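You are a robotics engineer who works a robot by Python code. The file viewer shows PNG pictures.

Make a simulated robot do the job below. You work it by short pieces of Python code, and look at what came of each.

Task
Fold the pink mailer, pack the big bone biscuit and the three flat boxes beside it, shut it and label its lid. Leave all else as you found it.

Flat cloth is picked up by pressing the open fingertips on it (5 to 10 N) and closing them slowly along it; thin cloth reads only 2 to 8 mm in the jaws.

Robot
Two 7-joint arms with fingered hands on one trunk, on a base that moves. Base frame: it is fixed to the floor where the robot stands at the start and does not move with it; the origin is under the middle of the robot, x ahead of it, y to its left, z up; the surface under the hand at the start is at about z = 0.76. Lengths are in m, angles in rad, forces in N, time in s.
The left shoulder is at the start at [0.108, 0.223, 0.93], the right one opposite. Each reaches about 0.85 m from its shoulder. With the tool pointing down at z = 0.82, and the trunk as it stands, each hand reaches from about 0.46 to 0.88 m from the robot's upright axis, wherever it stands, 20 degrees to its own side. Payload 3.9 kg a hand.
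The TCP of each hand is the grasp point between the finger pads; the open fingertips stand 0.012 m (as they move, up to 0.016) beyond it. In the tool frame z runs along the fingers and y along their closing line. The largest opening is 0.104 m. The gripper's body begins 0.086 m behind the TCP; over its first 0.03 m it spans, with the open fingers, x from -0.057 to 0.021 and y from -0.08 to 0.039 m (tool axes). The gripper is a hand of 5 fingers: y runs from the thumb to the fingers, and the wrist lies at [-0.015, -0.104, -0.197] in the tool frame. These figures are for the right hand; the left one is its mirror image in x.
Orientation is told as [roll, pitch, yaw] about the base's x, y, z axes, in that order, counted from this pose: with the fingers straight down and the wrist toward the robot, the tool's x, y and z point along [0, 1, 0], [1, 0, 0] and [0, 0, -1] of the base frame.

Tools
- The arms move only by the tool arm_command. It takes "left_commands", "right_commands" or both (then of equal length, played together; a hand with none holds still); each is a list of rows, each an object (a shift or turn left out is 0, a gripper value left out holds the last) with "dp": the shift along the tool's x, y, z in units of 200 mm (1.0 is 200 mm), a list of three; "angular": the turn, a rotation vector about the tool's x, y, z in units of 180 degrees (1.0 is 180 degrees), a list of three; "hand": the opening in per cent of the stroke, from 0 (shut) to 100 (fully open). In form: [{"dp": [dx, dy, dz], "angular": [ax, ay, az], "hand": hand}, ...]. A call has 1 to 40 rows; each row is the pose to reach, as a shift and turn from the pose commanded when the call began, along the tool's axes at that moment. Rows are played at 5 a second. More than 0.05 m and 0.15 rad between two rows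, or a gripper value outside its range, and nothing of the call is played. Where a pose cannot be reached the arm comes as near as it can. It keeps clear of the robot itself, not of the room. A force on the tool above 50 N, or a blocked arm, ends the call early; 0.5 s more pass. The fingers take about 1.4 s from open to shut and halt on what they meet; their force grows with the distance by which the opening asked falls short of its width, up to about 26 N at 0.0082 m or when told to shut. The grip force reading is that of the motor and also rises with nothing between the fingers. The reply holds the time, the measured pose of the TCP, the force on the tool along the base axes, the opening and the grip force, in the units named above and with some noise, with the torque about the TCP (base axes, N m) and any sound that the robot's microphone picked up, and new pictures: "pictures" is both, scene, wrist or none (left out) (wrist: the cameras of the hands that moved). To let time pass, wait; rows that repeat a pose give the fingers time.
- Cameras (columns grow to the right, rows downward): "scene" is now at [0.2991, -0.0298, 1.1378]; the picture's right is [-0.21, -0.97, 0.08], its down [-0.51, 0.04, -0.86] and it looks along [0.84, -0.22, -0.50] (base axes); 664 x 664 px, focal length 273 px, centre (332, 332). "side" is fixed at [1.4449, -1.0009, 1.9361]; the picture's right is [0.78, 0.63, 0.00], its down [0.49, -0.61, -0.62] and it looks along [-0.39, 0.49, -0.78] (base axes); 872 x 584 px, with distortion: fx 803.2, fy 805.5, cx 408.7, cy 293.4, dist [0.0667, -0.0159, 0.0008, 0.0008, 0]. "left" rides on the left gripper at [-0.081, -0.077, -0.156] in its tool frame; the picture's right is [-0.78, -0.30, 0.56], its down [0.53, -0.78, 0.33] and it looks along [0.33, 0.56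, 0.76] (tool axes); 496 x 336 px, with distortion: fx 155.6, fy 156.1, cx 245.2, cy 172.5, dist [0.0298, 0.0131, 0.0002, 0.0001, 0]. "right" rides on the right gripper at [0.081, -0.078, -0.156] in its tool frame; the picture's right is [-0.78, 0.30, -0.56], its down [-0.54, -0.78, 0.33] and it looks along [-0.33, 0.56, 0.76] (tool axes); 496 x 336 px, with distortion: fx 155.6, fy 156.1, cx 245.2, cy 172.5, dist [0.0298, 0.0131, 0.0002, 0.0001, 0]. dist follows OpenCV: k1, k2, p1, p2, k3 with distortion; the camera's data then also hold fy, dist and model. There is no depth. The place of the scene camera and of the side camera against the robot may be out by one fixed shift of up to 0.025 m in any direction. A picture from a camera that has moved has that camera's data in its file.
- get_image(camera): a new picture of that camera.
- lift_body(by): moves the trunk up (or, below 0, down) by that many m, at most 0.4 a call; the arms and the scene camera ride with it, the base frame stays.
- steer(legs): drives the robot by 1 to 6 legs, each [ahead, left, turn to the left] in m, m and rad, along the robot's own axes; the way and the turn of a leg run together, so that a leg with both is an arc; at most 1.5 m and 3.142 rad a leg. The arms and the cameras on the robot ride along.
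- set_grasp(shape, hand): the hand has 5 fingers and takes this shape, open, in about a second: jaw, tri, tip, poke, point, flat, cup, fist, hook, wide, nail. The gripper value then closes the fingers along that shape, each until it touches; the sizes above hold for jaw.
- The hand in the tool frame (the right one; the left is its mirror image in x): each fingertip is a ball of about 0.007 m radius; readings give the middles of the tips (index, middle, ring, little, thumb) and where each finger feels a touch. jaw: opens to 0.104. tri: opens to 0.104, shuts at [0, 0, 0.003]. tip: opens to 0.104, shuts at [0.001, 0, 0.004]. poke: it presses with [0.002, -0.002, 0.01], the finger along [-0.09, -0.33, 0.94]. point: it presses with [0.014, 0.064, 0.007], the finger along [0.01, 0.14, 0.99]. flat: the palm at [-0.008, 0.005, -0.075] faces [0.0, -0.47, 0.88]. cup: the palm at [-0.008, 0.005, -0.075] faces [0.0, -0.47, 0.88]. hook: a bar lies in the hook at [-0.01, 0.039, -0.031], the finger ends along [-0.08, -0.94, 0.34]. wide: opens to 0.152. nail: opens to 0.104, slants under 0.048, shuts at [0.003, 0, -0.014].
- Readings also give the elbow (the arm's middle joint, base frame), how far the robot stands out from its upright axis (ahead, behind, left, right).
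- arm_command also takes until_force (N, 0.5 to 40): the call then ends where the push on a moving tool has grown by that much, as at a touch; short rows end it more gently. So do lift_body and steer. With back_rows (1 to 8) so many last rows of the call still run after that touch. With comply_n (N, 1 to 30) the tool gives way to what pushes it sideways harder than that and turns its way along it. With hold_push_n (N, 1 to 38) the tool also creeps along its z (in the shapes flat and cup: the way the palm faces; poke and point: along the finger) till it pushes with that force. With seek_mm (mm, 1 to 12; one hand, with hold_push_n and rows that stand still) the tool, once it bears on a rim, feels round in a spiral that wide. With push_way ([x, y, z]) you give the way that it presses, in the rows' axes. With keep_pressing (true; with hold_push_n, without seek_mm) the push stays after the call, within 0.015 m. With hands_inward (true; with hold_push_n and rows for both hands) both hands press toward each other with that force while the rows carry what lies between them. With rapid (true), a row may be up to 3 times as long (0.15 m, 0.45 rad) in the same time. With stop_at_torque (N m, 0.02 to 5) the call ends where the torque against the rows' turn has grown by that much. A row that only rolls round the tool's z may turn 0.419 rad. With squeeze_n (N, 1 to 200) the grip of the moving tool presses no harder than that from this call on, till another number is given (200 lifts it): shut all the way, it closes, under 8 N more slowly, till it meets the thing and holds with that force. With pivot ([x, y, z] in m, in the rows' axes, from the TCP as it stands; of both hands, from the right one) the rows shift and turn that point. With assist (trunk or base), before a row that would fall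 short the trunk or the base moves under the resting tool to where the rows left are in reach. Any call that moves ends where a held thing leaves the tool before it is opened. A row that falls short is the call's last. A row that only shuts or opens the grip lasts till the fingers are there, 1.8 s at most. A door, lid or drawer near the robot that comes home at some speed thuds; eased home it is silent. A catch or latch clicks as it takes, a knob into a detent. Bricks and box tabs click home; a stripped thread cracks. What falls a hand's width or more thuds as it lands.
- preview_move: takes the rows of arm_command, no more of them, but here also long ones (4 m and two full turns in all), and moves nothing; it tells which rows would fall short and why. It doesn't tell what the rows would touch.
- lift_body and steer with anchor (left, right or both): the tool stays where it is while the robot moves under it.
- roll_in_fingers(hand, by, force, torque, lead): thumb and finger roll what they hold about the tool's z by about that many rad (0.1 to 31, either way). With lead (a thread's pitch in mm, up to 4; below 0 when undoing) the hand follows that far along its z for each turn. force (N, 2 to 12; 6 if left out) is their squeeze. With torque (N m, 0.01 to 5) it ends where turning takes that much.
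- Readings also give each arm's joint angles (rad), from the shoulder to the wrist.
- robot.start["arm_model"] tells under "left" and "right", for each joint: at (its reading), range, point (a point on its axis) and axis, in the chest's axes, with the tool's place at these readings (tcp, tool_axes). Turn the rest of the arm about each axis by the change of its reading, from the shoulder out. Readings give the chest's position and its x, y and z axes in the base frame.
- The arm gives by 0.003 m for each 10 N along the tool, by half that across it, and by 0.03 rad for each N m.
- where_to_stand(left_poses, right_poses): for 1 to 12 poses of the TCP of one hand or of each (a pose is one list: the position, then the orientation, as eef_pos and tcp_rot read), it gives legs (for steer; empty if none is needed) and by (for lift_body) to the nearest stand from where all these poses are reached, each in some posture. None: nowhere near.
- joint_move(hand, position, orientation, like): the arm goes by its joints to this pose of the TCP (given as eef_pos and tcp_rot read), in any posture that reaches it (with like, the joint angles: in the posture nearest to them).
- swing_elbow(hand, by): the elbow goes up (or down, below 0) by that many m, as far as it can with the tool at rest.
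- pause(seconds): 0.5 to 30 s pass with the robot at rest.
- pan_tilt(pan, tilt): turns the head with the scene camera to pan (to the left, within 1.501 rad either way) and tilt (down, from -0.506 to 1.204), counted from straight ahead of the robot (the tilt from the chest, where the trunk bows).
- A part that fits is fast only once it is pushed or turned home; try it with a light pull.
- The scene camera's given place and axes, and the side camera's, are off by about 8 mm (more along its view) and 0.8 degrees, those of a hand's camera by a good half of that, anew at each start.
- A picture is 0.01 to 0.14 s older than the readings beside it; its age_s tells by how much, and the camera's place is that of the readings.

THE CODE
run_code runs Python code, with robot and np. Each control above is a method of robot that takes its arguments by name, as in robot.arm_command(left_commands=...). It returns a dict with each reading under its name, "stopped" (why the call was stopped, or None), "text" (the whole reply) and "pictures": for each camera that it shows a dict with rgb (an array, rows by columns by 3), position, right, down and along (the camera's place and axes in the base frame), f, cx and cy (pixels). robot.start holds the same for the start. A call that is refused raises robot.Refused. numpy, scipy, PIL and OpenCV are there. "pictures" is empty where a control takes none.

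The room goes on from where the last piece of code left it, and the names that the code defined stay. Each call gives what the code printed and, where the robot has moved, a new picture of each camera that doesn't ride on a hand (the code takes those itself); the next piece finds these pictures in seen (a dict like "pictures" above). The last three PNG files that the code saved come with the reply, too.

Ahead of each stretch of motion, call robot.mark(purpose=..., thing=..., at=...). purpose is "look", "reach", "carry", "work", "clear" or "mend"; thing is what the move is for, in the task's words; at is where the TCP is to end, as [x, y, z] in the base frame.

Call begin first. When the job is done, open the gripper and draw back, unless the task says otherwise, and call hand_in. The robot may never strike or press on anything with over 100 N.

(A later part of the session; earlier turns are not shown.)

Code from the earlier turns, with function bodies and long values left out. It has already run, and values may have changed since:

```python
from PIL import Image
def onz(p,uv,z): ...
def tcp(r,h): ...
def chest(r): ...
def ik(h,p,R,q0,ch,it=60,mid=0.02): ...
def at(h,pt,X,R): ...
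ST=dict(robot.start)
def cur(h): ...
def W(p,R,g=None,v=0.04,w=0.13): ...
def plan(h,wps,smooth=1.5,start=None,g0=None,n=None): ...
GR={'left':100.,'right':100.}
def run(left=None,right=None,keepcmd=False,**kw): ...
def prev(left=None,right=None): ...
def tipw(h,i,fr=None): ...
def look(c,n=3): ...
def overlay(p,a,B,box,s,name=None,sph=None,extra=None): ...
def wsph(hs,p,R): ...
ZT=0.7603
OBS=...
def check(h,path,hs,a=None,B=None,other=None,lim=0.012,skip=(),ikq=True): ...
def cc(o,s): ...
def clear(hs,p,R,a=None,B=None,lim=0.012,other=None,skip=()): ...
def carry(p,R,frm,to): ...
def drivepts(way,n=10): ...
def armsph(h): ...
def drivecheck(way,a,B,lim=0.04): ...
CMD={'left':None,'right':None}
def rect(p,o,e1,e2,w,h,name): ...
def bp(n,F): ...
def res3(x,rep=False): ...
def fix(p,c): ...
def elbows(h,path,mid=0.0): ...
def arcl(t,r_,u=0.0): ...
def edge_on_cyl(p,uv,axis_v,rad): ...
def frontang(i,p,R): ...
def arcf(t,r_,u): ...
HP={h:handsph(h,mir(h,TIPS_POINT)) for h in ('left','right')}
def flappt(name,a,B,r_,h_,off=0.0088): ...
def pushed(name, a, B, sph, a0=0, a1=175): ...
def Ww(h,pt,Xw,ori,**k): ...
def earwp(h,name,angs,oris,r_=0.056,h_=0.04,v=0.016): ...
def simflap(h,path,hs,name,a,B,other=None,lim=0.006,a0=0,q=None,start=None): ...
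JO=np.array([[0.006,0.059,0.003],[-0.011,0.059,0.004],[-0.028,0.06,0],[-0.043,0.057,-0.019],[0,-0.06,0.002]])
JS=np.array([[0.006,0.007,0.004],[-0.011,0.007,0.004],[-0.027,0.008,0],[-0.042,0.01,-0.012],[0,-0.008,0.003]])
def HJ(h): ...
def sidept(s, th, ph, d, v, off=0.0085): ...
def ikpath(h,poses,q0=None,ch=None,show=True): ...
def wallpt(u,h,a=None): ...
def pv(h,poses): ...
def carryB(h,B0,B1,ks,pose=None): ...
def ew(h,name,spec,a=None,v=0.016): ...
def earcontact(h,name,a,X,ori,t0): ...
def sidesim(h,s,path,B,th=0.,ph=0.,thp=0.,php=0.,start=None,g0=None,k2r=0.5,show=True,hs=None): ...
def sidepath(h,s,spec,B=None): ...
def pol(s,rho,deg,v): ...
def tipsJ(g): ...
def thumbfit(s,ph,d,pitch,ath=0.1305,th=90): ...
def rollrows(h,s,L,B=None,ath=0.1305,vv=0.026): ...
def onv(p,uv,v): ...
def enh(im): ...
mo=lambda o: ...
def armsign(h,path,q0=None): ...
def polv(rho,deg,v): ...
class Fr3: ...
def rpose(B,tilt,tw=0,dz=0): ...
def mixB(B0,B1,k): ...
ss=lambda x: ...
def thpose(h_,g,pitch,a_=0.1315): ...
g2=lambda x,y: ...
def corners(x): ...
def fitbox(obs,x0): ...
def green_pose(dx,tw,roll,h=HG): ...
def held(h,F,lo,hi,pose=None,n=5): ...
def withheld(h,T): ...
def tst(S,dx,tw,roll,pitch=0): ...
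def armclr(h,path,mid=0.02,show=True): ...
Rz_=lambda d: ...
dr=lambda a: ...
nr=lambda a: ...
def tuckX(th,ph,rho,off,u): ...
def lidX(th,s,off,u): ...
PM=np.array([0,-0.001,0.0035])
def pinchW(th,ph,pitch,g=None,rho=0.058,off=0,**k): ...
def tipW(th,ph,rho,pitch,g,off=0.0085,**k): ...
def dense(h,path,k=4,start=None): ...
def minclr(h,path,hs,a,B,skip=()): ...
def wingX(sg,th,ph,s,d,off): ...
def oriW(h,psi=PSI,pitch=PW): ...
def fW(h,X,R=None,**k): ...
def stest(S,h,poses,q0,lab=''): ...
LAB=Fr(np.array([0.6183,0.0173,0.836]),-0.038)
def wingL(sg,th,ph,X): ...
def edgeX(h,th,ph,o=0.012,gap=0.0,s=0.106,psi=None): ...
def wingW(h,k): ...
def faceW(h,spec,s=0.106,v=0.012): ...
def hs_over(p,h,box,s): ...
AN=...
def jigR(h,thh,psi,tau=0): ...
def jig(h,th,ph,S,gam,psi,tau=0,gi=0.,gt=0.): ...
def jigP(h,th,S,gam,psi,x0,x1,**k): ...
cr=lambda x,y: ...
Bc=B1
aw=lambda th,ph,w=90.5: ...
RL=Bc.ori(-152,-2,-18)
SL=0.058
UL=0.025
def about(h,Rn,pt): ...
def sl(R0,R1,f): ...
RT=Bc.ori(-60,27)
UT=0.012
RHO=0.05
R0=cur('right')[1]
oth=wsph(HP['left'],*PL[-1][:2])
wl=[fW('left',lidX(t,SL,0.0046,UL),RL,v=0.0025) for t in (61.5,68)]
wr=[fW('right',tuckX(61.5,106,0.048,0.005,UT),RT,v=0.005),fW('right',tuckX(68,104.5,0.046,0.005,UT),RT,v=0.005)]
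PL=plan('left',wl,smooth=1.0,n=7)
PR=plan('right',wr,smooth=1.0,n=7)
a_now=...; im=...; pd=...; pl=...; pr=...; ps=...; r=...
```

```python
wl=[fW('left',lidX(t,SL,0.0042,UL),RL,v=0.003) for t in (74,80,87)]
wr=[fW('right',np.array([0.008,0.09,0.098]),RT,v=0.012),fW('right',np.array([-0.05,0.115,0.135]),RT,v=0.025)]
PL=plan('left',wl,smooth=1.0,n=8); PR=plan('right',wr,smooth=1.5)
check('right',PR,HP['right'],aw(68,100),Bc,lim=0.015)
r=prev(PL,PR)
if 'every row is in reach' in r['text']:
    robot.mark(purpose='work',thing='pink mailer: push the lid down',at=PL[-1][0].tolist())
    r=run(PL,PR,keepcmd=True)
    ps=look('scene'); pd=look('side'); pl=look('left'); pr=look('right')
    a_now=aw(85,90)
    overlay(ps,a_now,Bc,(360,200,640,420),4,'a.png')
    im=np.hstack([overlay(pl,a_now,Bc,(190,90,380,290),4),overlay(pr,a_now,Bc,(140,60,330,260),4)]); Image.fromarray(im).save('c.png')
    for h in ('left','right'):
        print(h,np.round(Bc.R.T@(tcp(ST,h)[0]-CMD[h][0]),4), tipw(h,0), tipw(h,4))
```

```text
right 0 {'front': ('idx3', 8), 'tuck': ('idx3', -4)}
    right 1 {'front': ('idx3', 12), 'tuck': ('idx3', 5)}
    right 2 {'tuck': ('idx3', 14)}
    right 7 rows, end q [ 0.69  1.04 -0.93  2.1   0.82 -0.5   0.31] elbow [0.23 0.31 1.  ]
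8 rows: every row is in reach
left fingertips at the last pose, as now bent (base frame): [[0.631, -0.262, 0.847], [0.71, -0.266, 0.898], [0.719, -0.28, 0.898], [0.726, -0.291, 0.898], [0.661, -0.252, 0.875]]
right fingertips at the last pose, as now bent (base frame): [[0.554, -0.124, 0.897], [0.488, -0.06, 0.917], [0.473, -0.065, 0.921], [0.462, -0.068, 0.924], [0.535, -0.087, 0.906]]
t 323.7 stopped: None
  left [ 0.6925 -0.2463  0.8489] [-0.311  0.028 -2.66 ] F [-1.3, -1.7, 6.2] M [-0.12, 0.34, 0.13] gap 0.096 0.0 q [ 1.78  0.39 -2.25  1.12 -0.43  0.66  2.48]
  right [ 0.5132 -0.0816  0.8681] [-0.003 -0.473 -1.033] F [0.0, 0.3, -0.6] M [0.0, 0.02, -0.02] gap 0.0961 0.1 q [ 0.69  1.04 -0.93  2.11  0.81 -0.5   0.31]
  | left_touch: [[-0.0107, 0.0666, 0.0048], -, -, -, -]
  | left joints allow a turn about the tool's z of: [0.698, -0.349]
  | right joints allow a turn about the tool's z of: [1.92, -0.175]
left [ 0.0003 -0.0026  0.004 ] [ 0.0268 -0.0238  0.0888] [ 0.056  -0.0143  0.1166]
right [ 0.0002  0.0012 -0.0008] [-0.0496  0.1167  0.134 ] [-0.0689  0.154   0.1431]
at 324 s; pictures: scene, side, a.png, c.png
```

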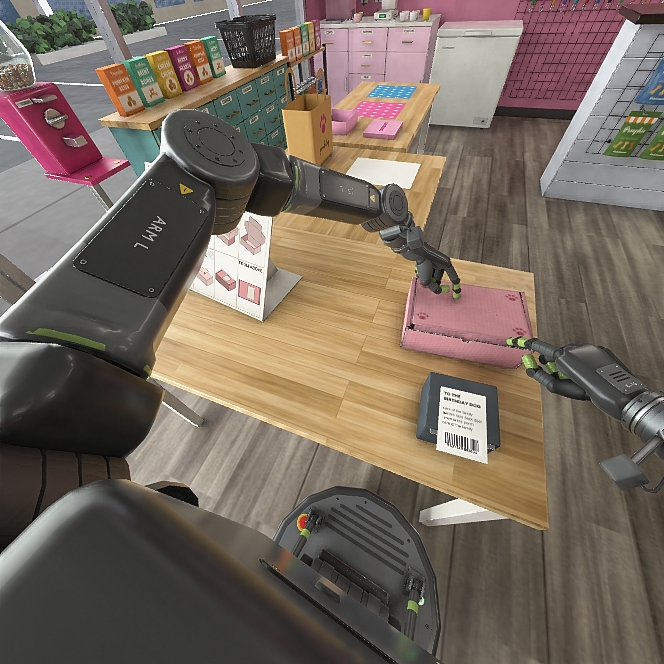

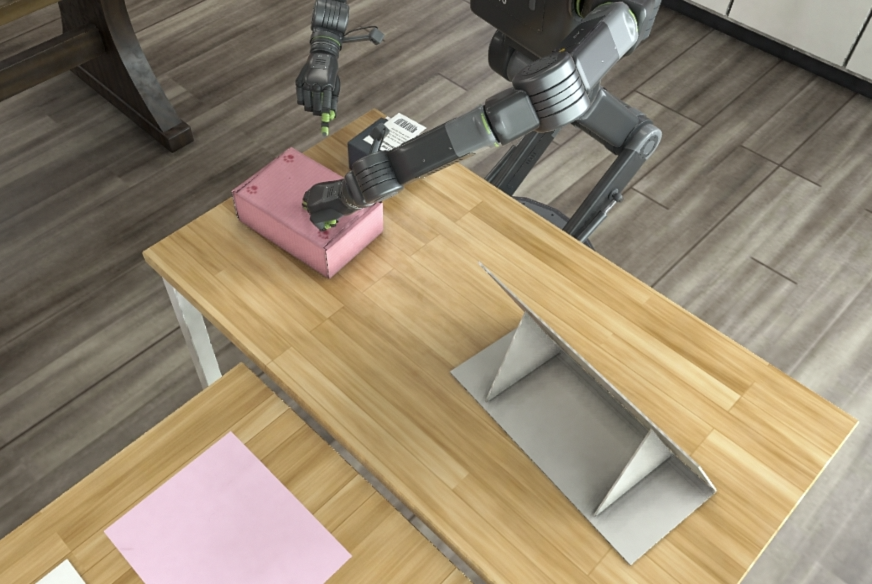

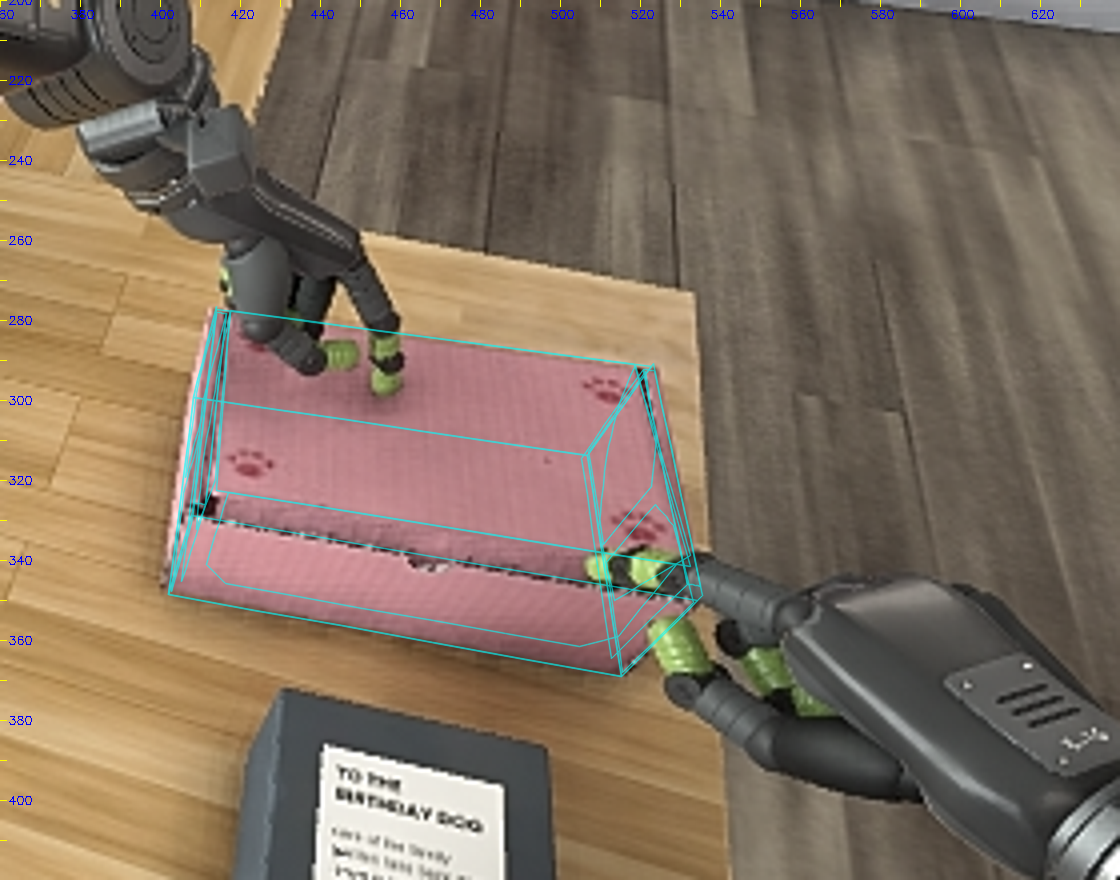

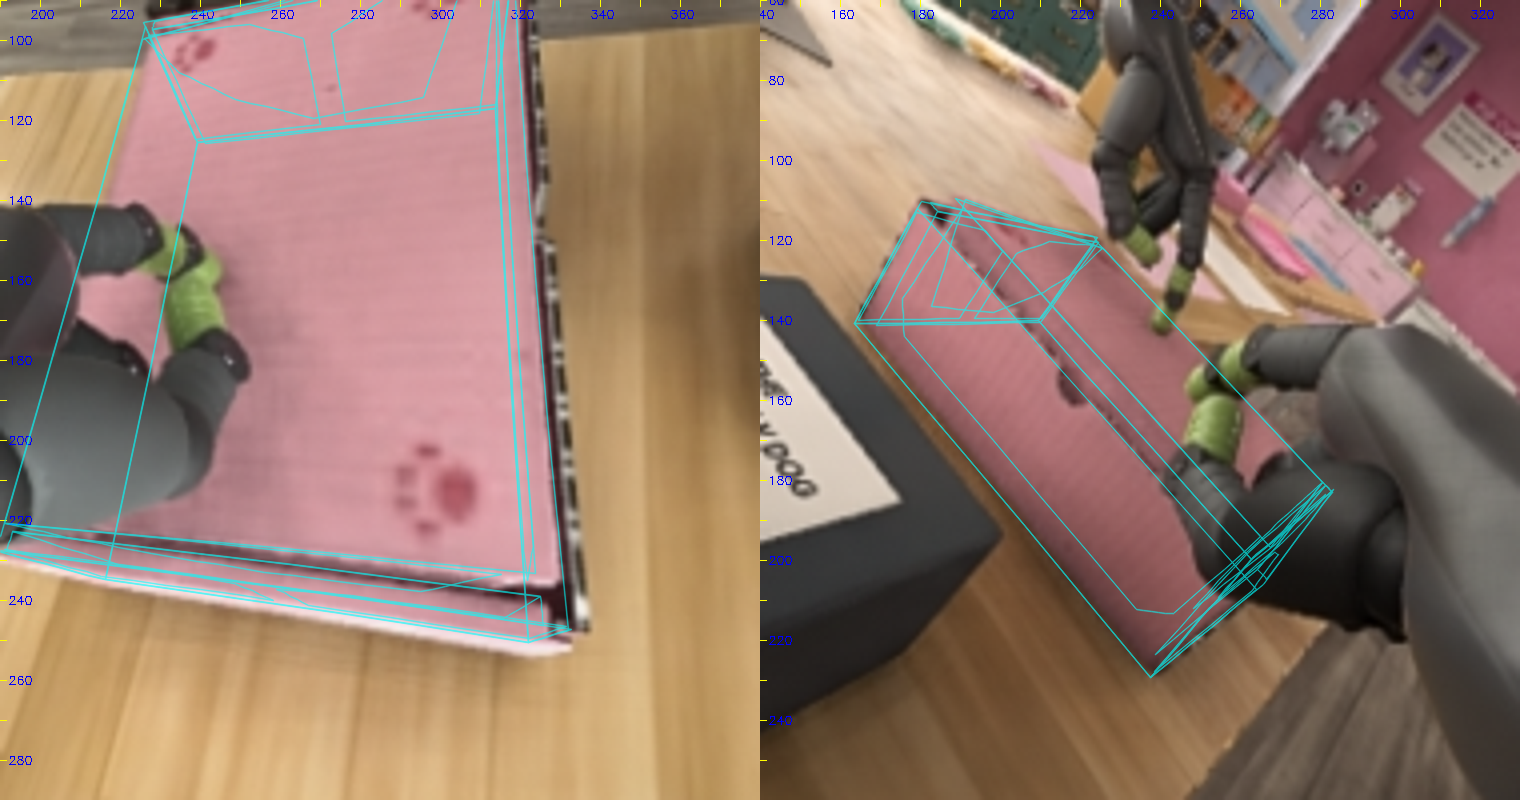

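```python
p0,R0=cur('left')
PL=[(p0+np.array([0,0.0001*i,-0.002*i]),R0,GR['left']) for i in range(1,10)]
robot.mark(purpose='work',thing='pink mailer: press the lid shut',at=PL[-1][0].tolist())
r=run(PL,None,keepcmd=True,until_force=11)
ps=look('scene'); pd=look('side'); pl=look('left'); pr=look('right')
a_now=aw(90,90)
overlay(ps,a_now,Bc,(385,250,555,385),6,'a.png')
im=np.hstack([overlay(pl,a_now,Bc,(190,90,380,290),4),overlay(pr,None,Bc,(140,60,330,260),4)]); Image.fromarray(im).save('c.png')
print(tipw('left',0))
```

```text
t 325.6 stopped: stopped in row 7 (left hand): the force on the tool changed by as much as was asked; the commanded pose now lies on the row's line, as far along as the tool got
  left [ 0.693 -0.246  0.843] [-0.313  0.014 -2.659] F [-0.2, 0.9, 4.3] M [-0.06, 0.23, 0.01] gap 0.096 0.0 q [ 1.76  0.4  -2.24  1.12 -0.43  0.64  2.46]
  | left_touch: [[-0.0094, 0.066, 0.0062], -, -, -, -]
  | left joints allow a turn about the tool's z of: [0.698, -0.349]
  | stopped in row 7 (left hand): the force on the tool changed by as much as was asked; the commanded pose now lies on the row's line, as far along as the tool got
[ 0.0284 -0.0246  0.0832]
at 326 s; pictures: scene, side, a.png, c.png
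```

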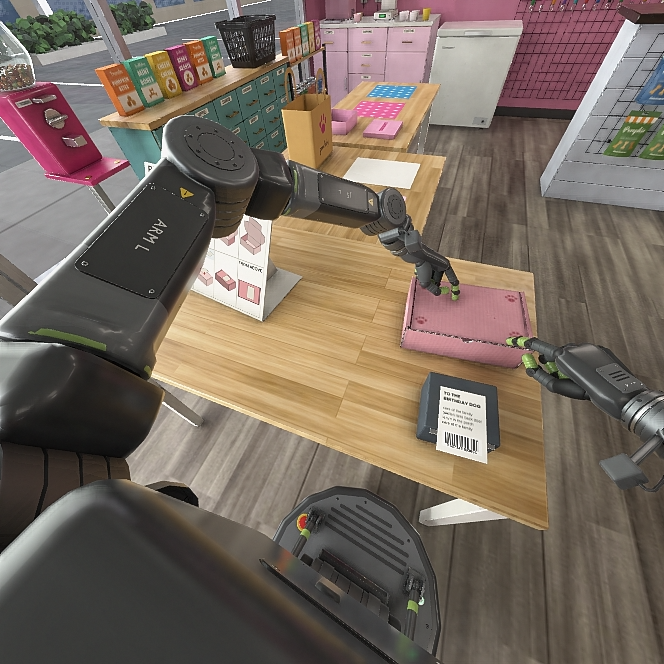

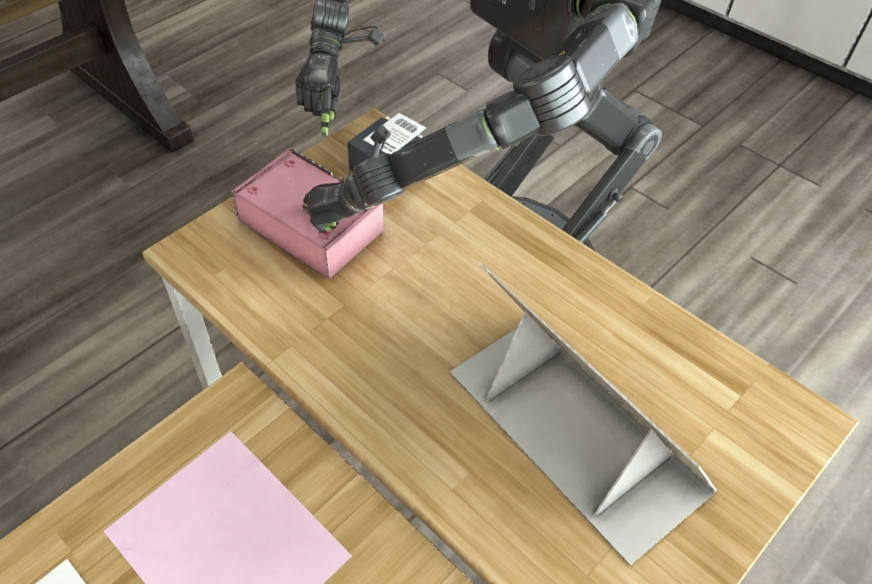

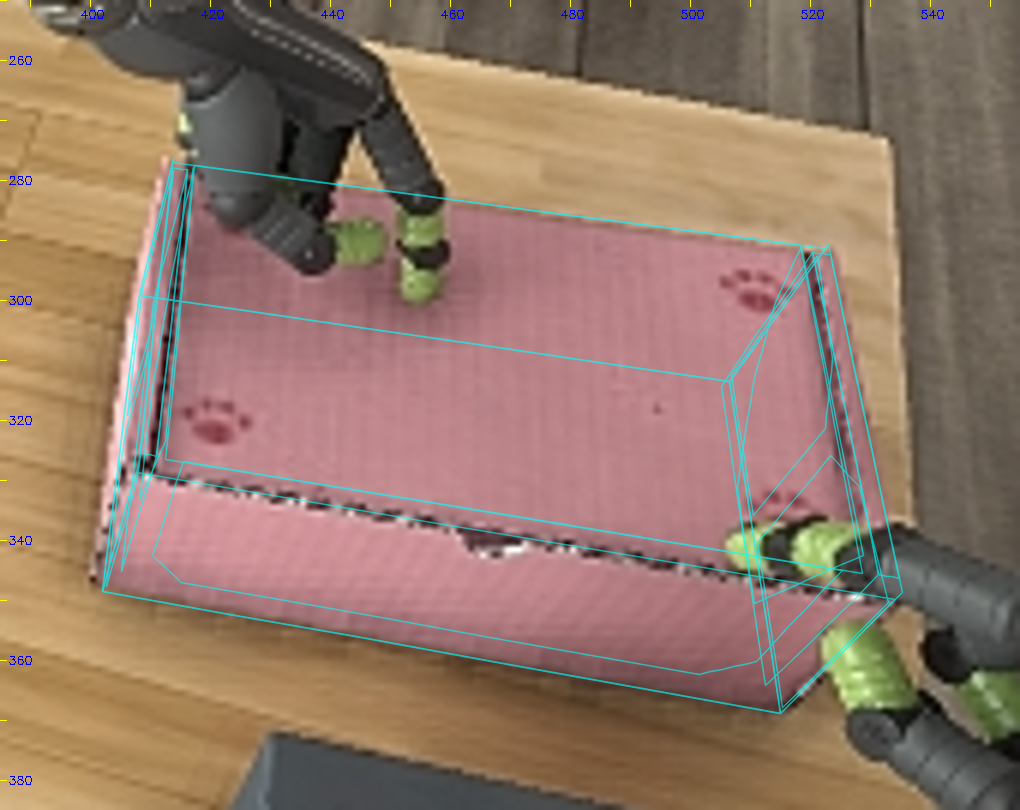

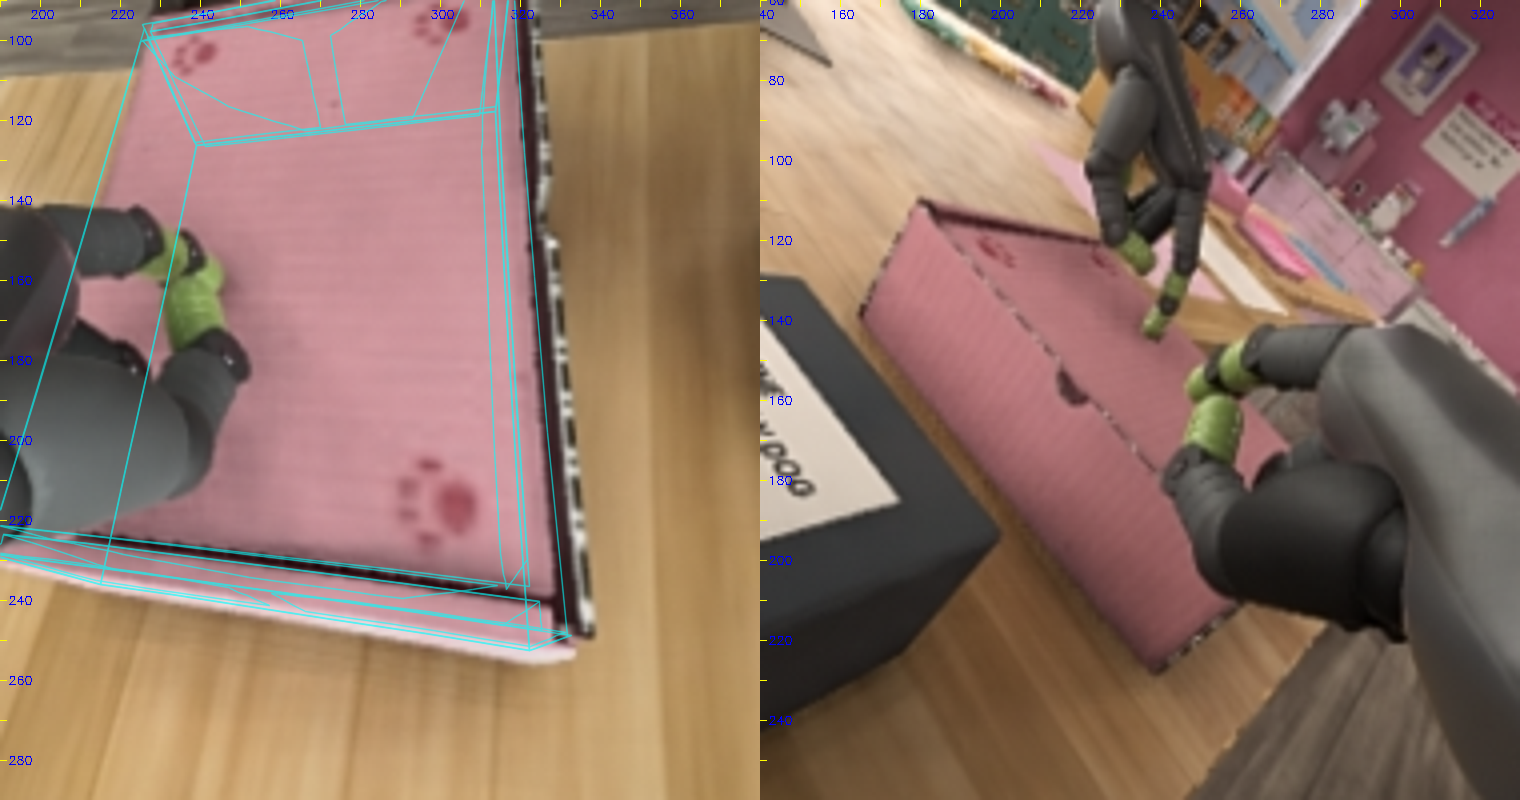

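```python
p0,R0=cur('left')
PL=plan('left',[W(p0+np.array([0,0,0.016]),R0,v=0.005)],smooth=1.0)
robot.mark(purpose='clear',thing='pink mailer: lid',at=PL[-1][0].tolist())
r=run(PL,None,keepcmd=True)
ps=look('scene'); pd=look('side'); pl=look('left'); pr=look('right')
overlay(ps,None,Bc,(385,250,555,385),6,'a.png')
overlay(pd,None,Bc,(215,110,400,295),6,'b.png')
im=np.hstack([overlay(pl,None,Bc,(190,90,380,290),4),overlay(pr,None,Bc,(140,60,330,260),4)]); Image.fromarray(im).save('c.png')
print(tipw('left',0))
```

```text
t 326.9 stopped: None
  left [ 0.692  -0.2459  0.8572] [-0.305  0.04  -2.664] F [0.4, 0.0, 0.1] M [0.0, 0.0, 0.0] gap 0.096 0.1 q [ 1.8   0.39 -2.26  1.12 -0.43  0.67  2.5 ]
  | left joints allow a turn about the tool's z of: [0.698, -0.349]
[ 0.0266 -0.0241  0.0957]
at 327 s; pictures: scene, side, a.png, b.png, c.png
```

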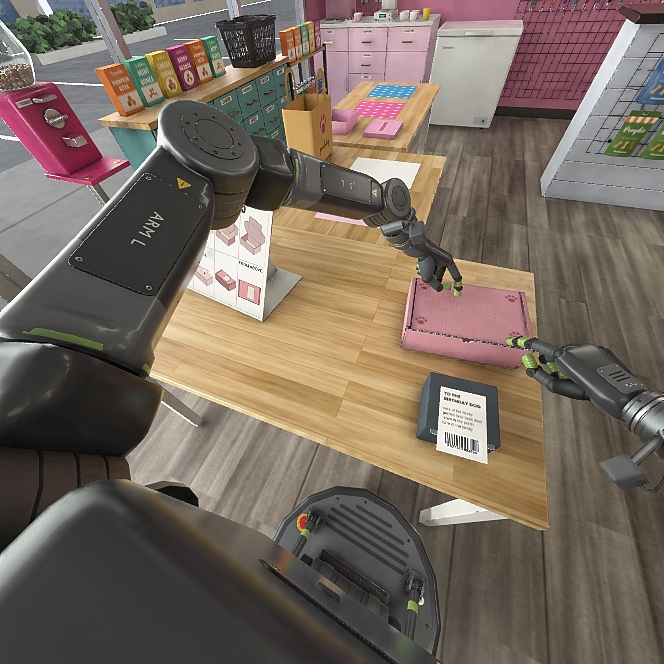

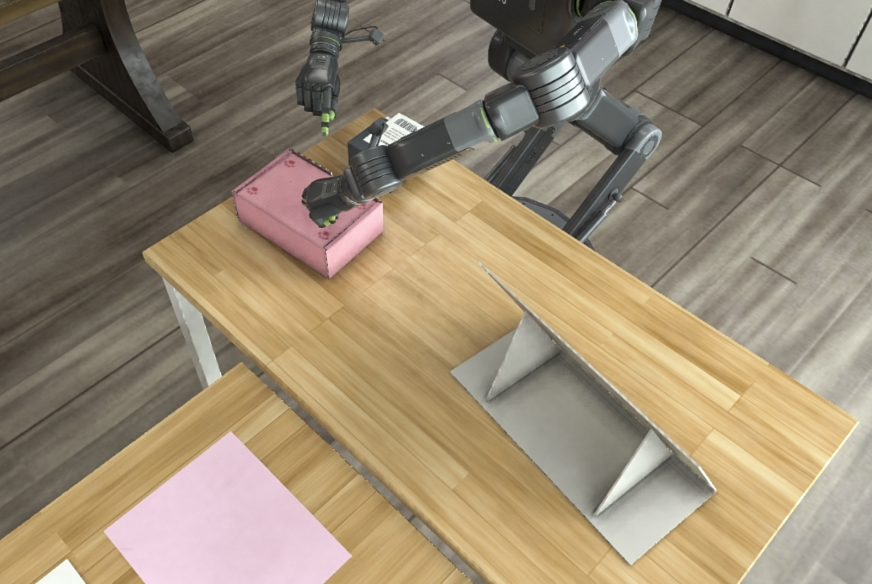

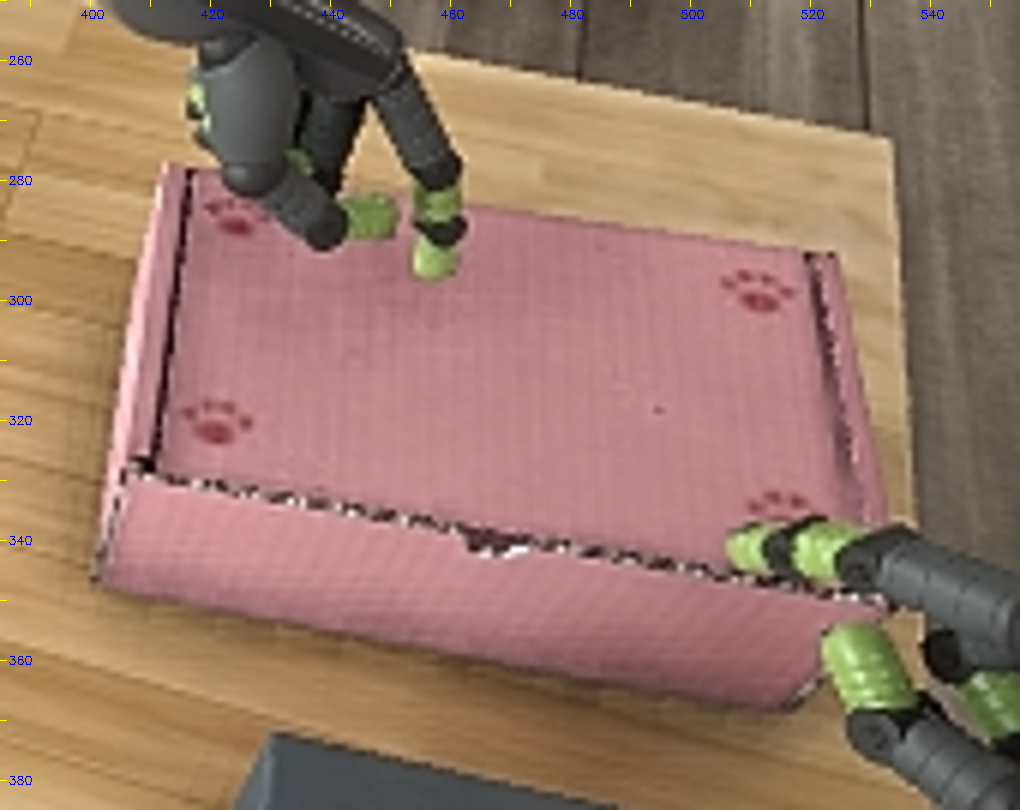

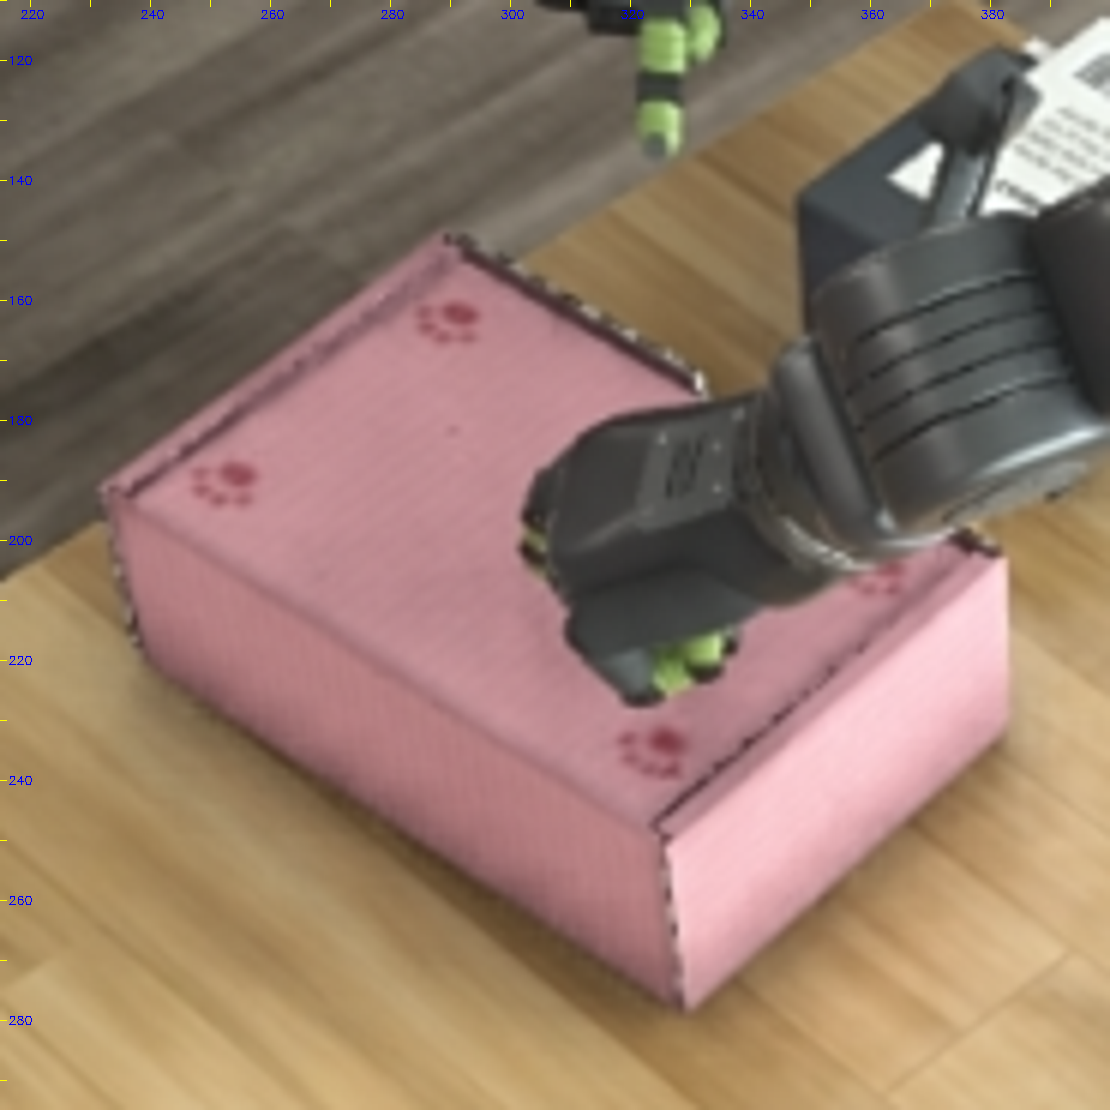

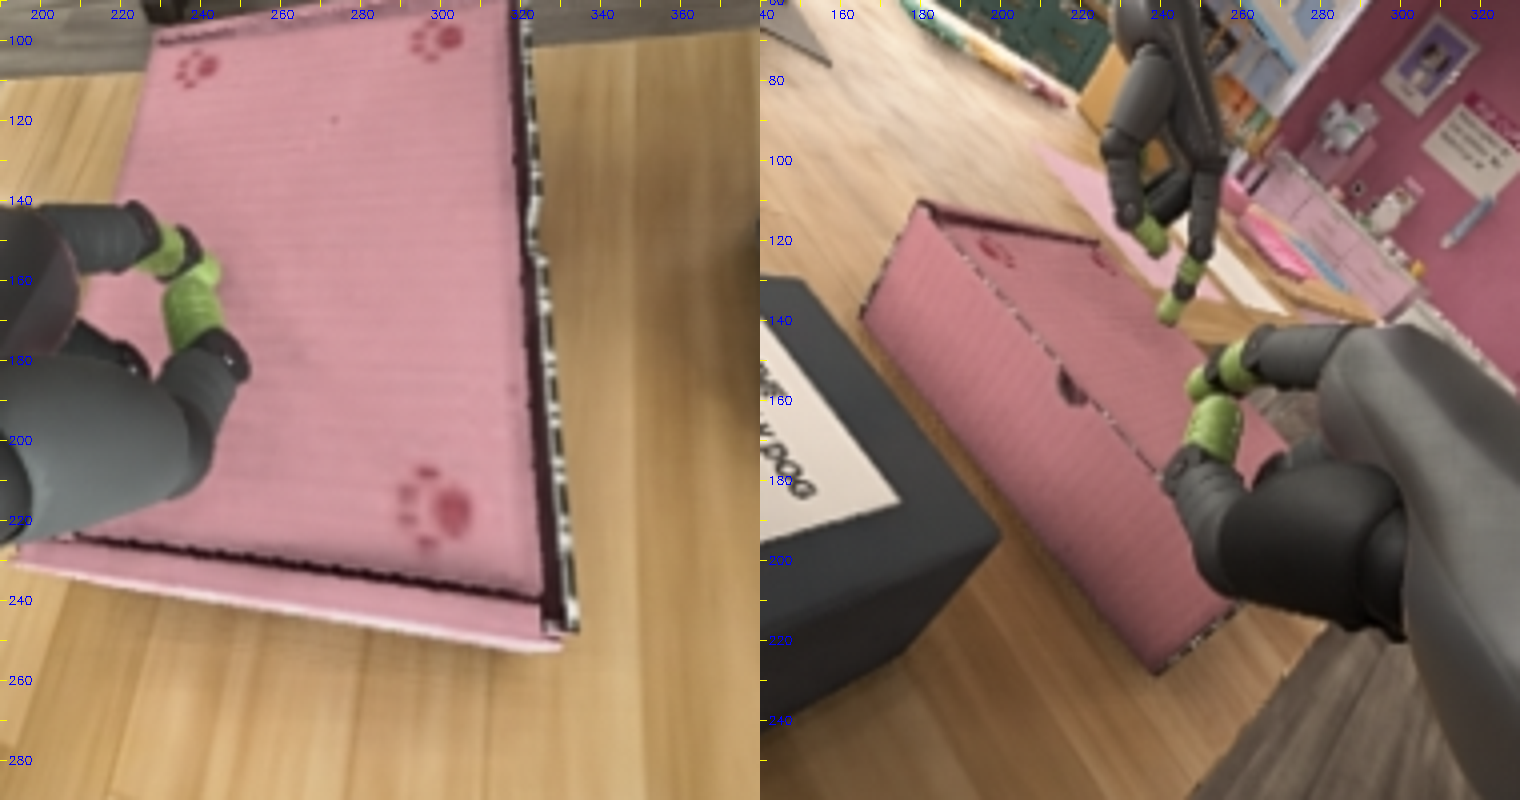

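```python
AN.update(lid=90.5,tuck=89,wN=90.5,wF=90.5)
LW,LH=0.077,0.116
labc=lambda F:F.w(np.array([[-LW/2,-LH/2,0],[LW/2,-LH/2,0],[LW/2,LH/2,0],[-LW/2,LH/2,0],[-LW/2,-LH/2,0]]))
print(OBS)
overlay(ps,None,Bc,(405,360,520,480),8,'a.png',extra=[labc(LAB)])
overlay(pr,None,Bc,(0,100,260,336),4,'b.png',extra=[labc(LAB)])
overlay(ps,None,Bc,(140,150,310,330),6,'c.png')
```

```text
{'table': (<Fr object at 0x7fee4cdb42f0>, [0, 0, -0.035], [1.14, np.float64(0.625768031438037), 0]), 'leg': (<Fr object at 0x7fee4cdb42f0>, [0.02, 0.02, -0.76], [0.12, 0.12, 0]), 'legL': (<Fr object at 0x7fee4cdb42f0>, [0.02, np.float64(0.5057680314380371), -0.76], [0.12, np.float64(0.605768031438037), 0]), 'table2': (<Fr object at 0x7fee4cdb42f0>, [0.3, -1.2, -0.06], [1.1, -0.012, -0.015]), 'printer': (<Fr object at 0x7fee4cdb43b0>, [0.556, -0.067, 0.7603], [0.677, 0.044, 0.837]), 'label': (<Fr object at 0x7fee4cdb43b0>, [0.578, 0.04, 0.833], [0.66, 0.077, 0.838]), 'signback': (<Fr object at 0x7fee4ef06f90>, [0.07, 0.0, 0], [0.35, 0.11, 0.17])}
at 327 s; pictures: a.png, b.png, c.png
```

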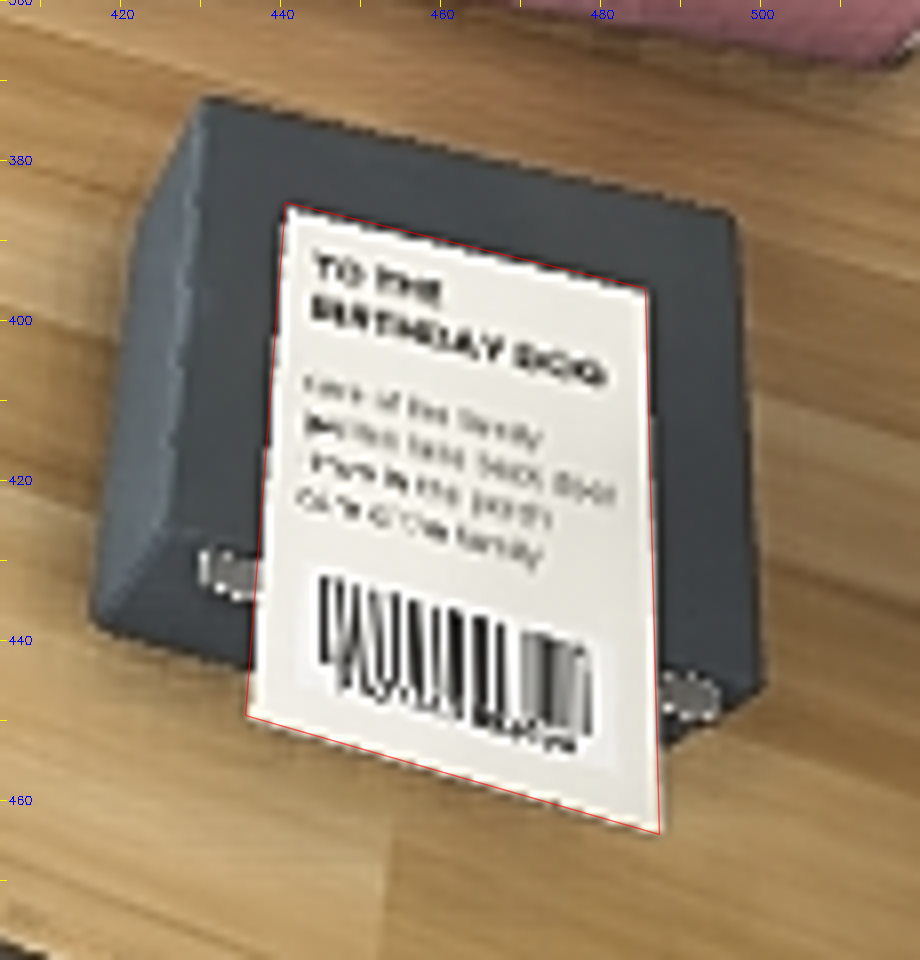

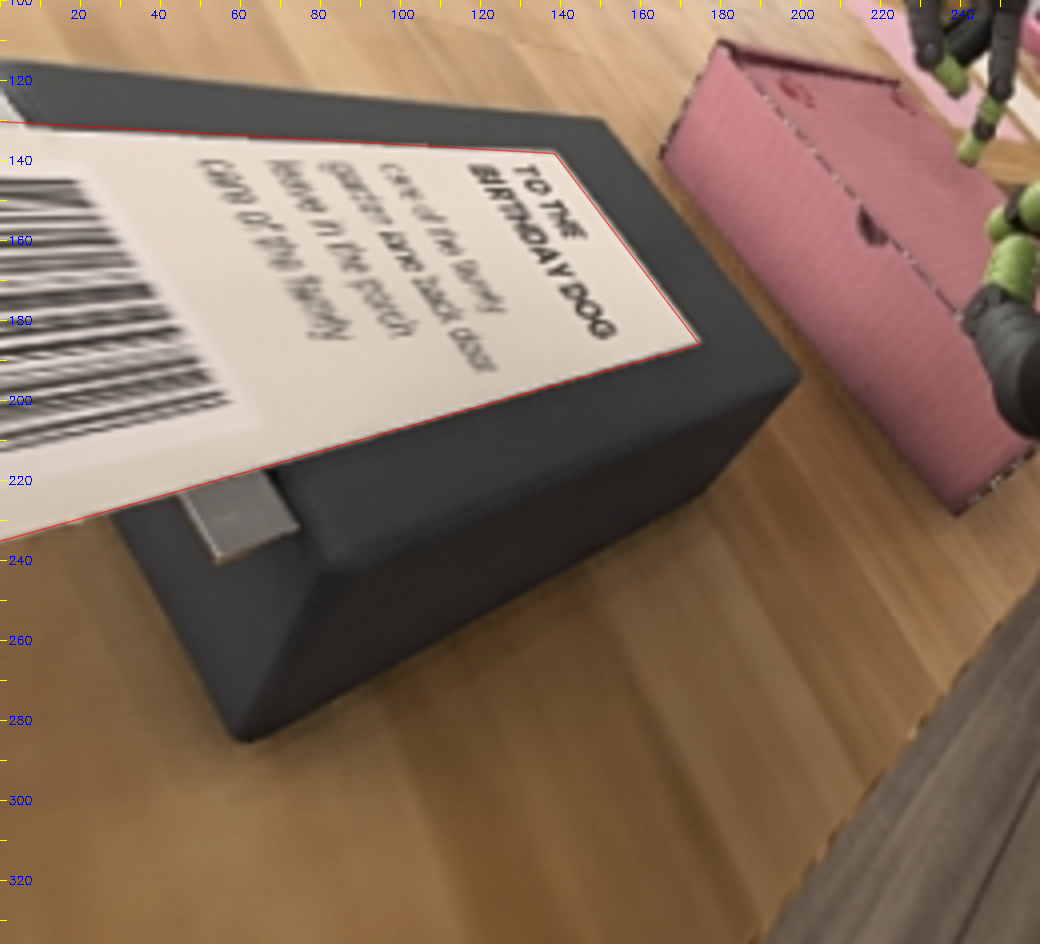

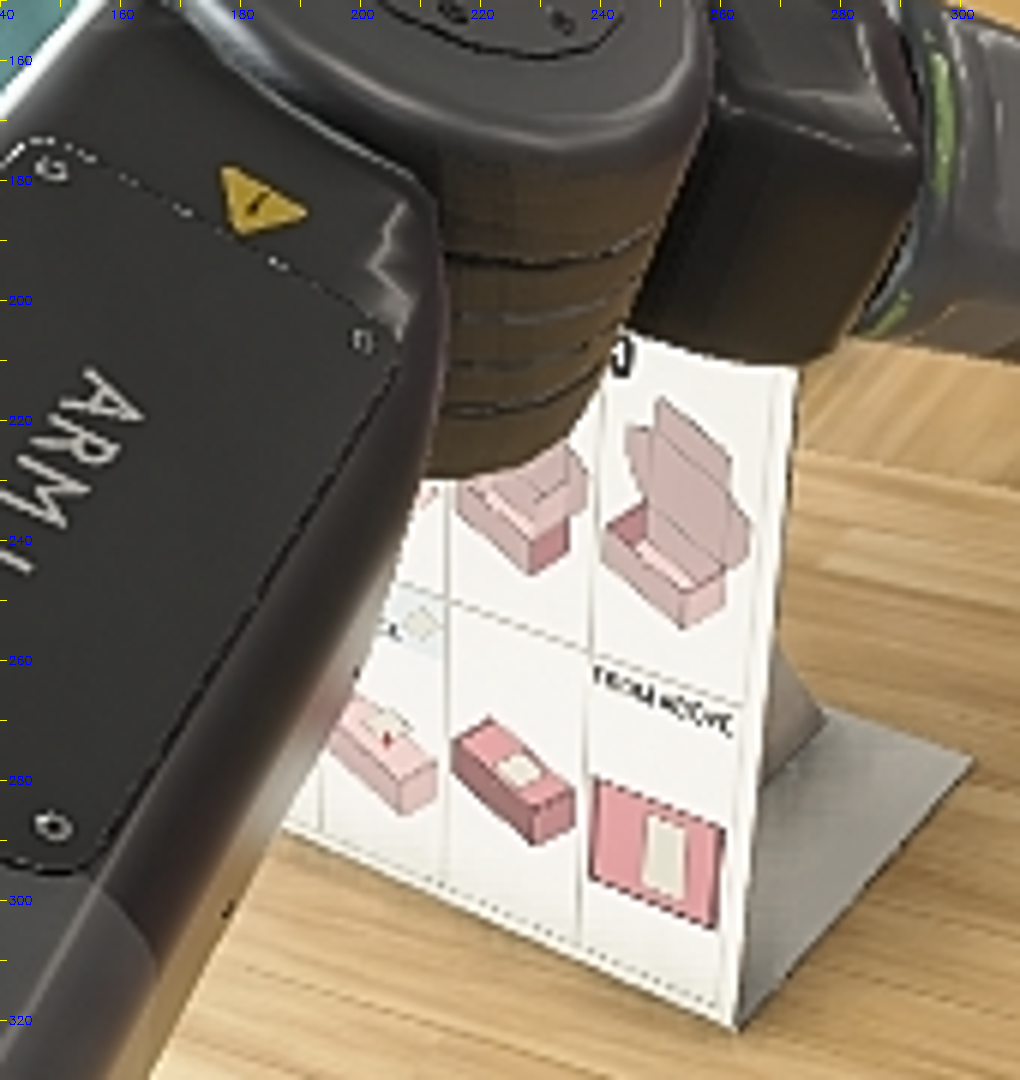

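```python
qR=np.array(ST['right_joint angles']); ch=chest(ST)
print(np.round(JO,4),np.round(JS,4))
# peel bar / printer measure from the right camera
c4=cc((0,100),4)
for nm,uv,z in (('bar near-right',c4(218,560),0.834),('bar far-right',c4(298,525),0.834),('top front-right',c4(335,565),0.8345),('foot front-right',c4(245,742),ZT)):
    print(nm,np.round(LAB.l(onz(pr,uv,z)),4))
hs=HJ('right')
for xl in (-0.026,-0.012,0.0):
  for yaw in (-30,-45,-60):
    for pit in (70,80,88):
        R=LAB.ori(yaw,pit); p,_=at('right',PM,LAB.w([xl,0.048,0]),R)
        c={}
        for g in (28,0):
            for k,v in clear(hs(g),p,R,None,Bc,0.02,None,('label',)).items():
                if k not in c or v[1]<c[k][1]: c[k]=v
        q,e,an,P=ik('right',p,R,qR,ch,120)
        print(xl,yaw,pit,c,round(e,3),np.round(q,2),'elb',np.round(P[3],2),'wr',np.round(P[5],2))
```

```text
[[ 0.006  0.059  0.003]
 [-0.011  0.059  0.004]
 [-0.028  0.06   0.   ]
 [-0.043  0.057 -0.019]
 [ 0.    -0.06   0.002]] [[ 0.006  0.007  0.004]
 [-0.011  0.007  0.004]
 [-0.027  0.008  0.   ]
 [-0.042  0.01  -0.012]
 [ 0.    -0.008  0.003]]
bar near-right [[-0.0503  0.0315 -0.002 ]]
bar far-right [[-0.0493  0.0236 -0.002 ]]
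top front-right [[-0.0583  0.0225 -0.0015]]
foot front-right [[-0.0581  0.022  -0.0757]]
-0.026 -30 70 {'printer': ('ring3', 1)} 0.0 [ 0.5   1.09 -1.39  1.89  0.45  0.9   0.24] elb [0.23 0.36 0.99] wr [0.4  0.17 0.81]
-0.026 -30 80 {'table': ('flange', 7), 'printer': ('ring3', 1)} 0.0 [ 0.39  0.99 -1.29  1.75  0.41  1.1   0.26] elb [0.25 0.36 0.95] wr [0.4  0.17 0.77]
-0.026 -30 88 {'table': ('flange', -15), 'legL': ('flange', 6), 'printer': ('ring3', 1)} 0.0 [ 0.33  0.89 -1.23  1.64  0.37  1.26  0.28] elb [0.27 0.36 0.93] wr [0.41 0.16 0.74]
-0.026 -45 70 {'printer': ('ring3', 2)} 0.0 [-0.18  0.92 -0.67  2.01  0.26  0.68  0.24] elb [0.29 0.46 0.93] wr [0.43 0.22 0.81]
-0.026 -45 80 {'printer': ('ring3', 2)} 0.0 [-0.14  0.83 -0.71  1.87  0.23  0.91  0.24] elb [0.31 0.45 0.91] wr [0.44 0.21 0.77]
-0.026 -45 88 {'table': ('flange', 8), 'printer': ('ring3', 3)} 0.0 [-0.11  0.75 -0.73  1.75  0.21  1.09  0.25] elb [0.32 0.44 0.89] wr [0.44 0.21 0.74]
-0.026 -60 70 {'printer': ('ring3', 6)} 0.0 [-0.51  0.56 -0.33  2.1  -0.08  0.54  0.34] elb [0.39 0.54 0.89] wr [0.48 0.26 0.81]
-0.026 -60 80 {'printer': ('ring3', 7)} 0.0 [-0.45  0.51 -0.37  1.95 -0.03  0.79  0.27] elb [0.41 0.52 0.88] wr [0.48 0.25 0.77]
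-0.026 -60 88 {'printer': ('ring3', 7)} 0.0 [-0.39  0.46 -0.41  1.82  0.    0.99  0.24] elb [0.41 0.51 0.86] wr [0.49 0.24 0.74]
-0.012 -30 70 {'printer': ('ring3', 1)} 0.0 [ 0.47  1.06 -1.36  1.91  0.44  0.86  0.23] elb [0.24 0.36 0.98] wr [0.41 0.17 0.81]
-0.012 -30 80 {'table': ('flange', 0), 'legL': ('flange', 17), 'printer': ('ring3', 1)} 0.0 [ 0.37  0.96 -1.27  1.77  0.39  1.07  0.25] elb [0.26 0.36 0.94] wr [0.42 0.17 0.77]
-0.012 -30 88 {'table': ('flange', -22), 'legL': ('flange', -1), 'printer': ('ring3', 1)} 0.0 [ 0.32  0.86 -1.21  1.65  0.36  1.23  0.28] elb [0.28 0.36 0.92] wr [0.43 0.16 0.74]
-0.012 -45 70 {'printer': ('ring3', 2)} 0.0 [-0.18  0.88 -0.67  2.02  0.23  0.64  0.24] elb [0.3  0.46 0.92] wr [0.44 0.22 0.81]
-0.012 -45 80 {'printer': ('ring3', 2)} 0.0 [-0.15  0.79 -0.71  1.88  0.21  0.88  0.24] elb [0.31 0.45 0.9 ] wr [0.45 0.21 0.77]
-0.012 -45 88 {'table': ('flange', 9), 'printer': ('ring3', 2)} 0.0 [-0.12  0.71 -0.73  1.76  0.19  1.06  0.24] elb [0.33 0.44 0.88] wr [0.46 0.21 0.74]
-0.012 -60 70 {'printer': ('ring3', 5)} 0.0 [-0.51  0.52 -0.35  2.1  -0.12  0.52  0.34] elb [0.4  0.54 0.89] wr [0.49 0.26 0.81]
-0.012 -60 80 {'printer': ('ring3', 6)} 0.0 [-0.45  0.47 -0.38  1.95 -0.06  0.78  0.27] elb [0.42 0.52 0.87] wr [0.49 0.25 0.77]
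-0.012 -60 88 {'printer': ('ring3', 7)} 0.0 [-0.39  0.43 -0.42  1.83 -0.03  0.97  0.23] elb [0.42 0.51 0.86] wr [0.5  0.24 0.74]
0.0 -30 70 {'printer': ('ring3', 1)} 0.0 [ 0.44  1.04 -1.33  1.92  0.43  0.83  0.22] elb [0.24 0.36 0.97] wr [0.42 0.17 0.81]
0.0 -30 80 {'table': ('flange', -3), 'legL': ('flange', 14), 'printer': ('ring3', 1)} 0.0 [ 0.35  0.93 -1.25  1.78  0.38  1.03  0.25] elb [0.26 0.36 0.94] wr [0.43 0.17 0.77]
0.0 -30 88 {'table': ('flange', -22), 'legL': ('flange', -3), 'printer': ('ring3', 1)} 0.0 [ 0.3   0.84 -1.2   1.66  0.34  1.2   0.27] elb [0.29 0.36 0.91] wr [0.44 0.16 0.74]
0.0 -45 70 {'printer': ('ring3', 2)} 0.0 [-0.18  0.85 -0.68  2.03  0.2   0.61  0.24] elb [0.3  0.46 0.91] wr [0.46 0.22 0.81]
0.0 -45 80 {'printer': ('ring3', 2)} 0.0 [-0.15  0.76 -0.71  1.89  0.18  0.85  0.23] elb [0.32 0.45 0.89] wr [0.46 0.21 0.77]
0.0 -45 88 {'table': ('flange', 9), 'printer': ('ring3', 2)} 0.0 [-0.12  0.68 -0.73  1.76  0.17  1.04  0.23] elb [0.34 0.44 0.88] wr [0.47 0.2  0.74]
0.0 -60 70 {'printer': ('ring3', 5)} 0.0 [-0.5   0.49 -0.37  2.1  -0.15  0.5   0.34] elb [0.41 0.54 0.88] wr [0.5  0.26 0.81]
0.0 -60 80 {'printer': ('ring3', 6)} 0.0 [-0.45  0.44 -0.4   1.95 -0.09  0.76  0.26] elb [0.43 0.52 0.87] wr [0.51 0.25 0.77]
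0.0 -60 88 {'printer': ('ring3', 7)} 0.0 [-0.39  0.4  -0.43  1.83 -0.05  0.96  0.22] elb [0.43 0.51 0.86] wr [0.51 0.24 0.74]
at 327 s; pictures: none, as the robot has not moved
```

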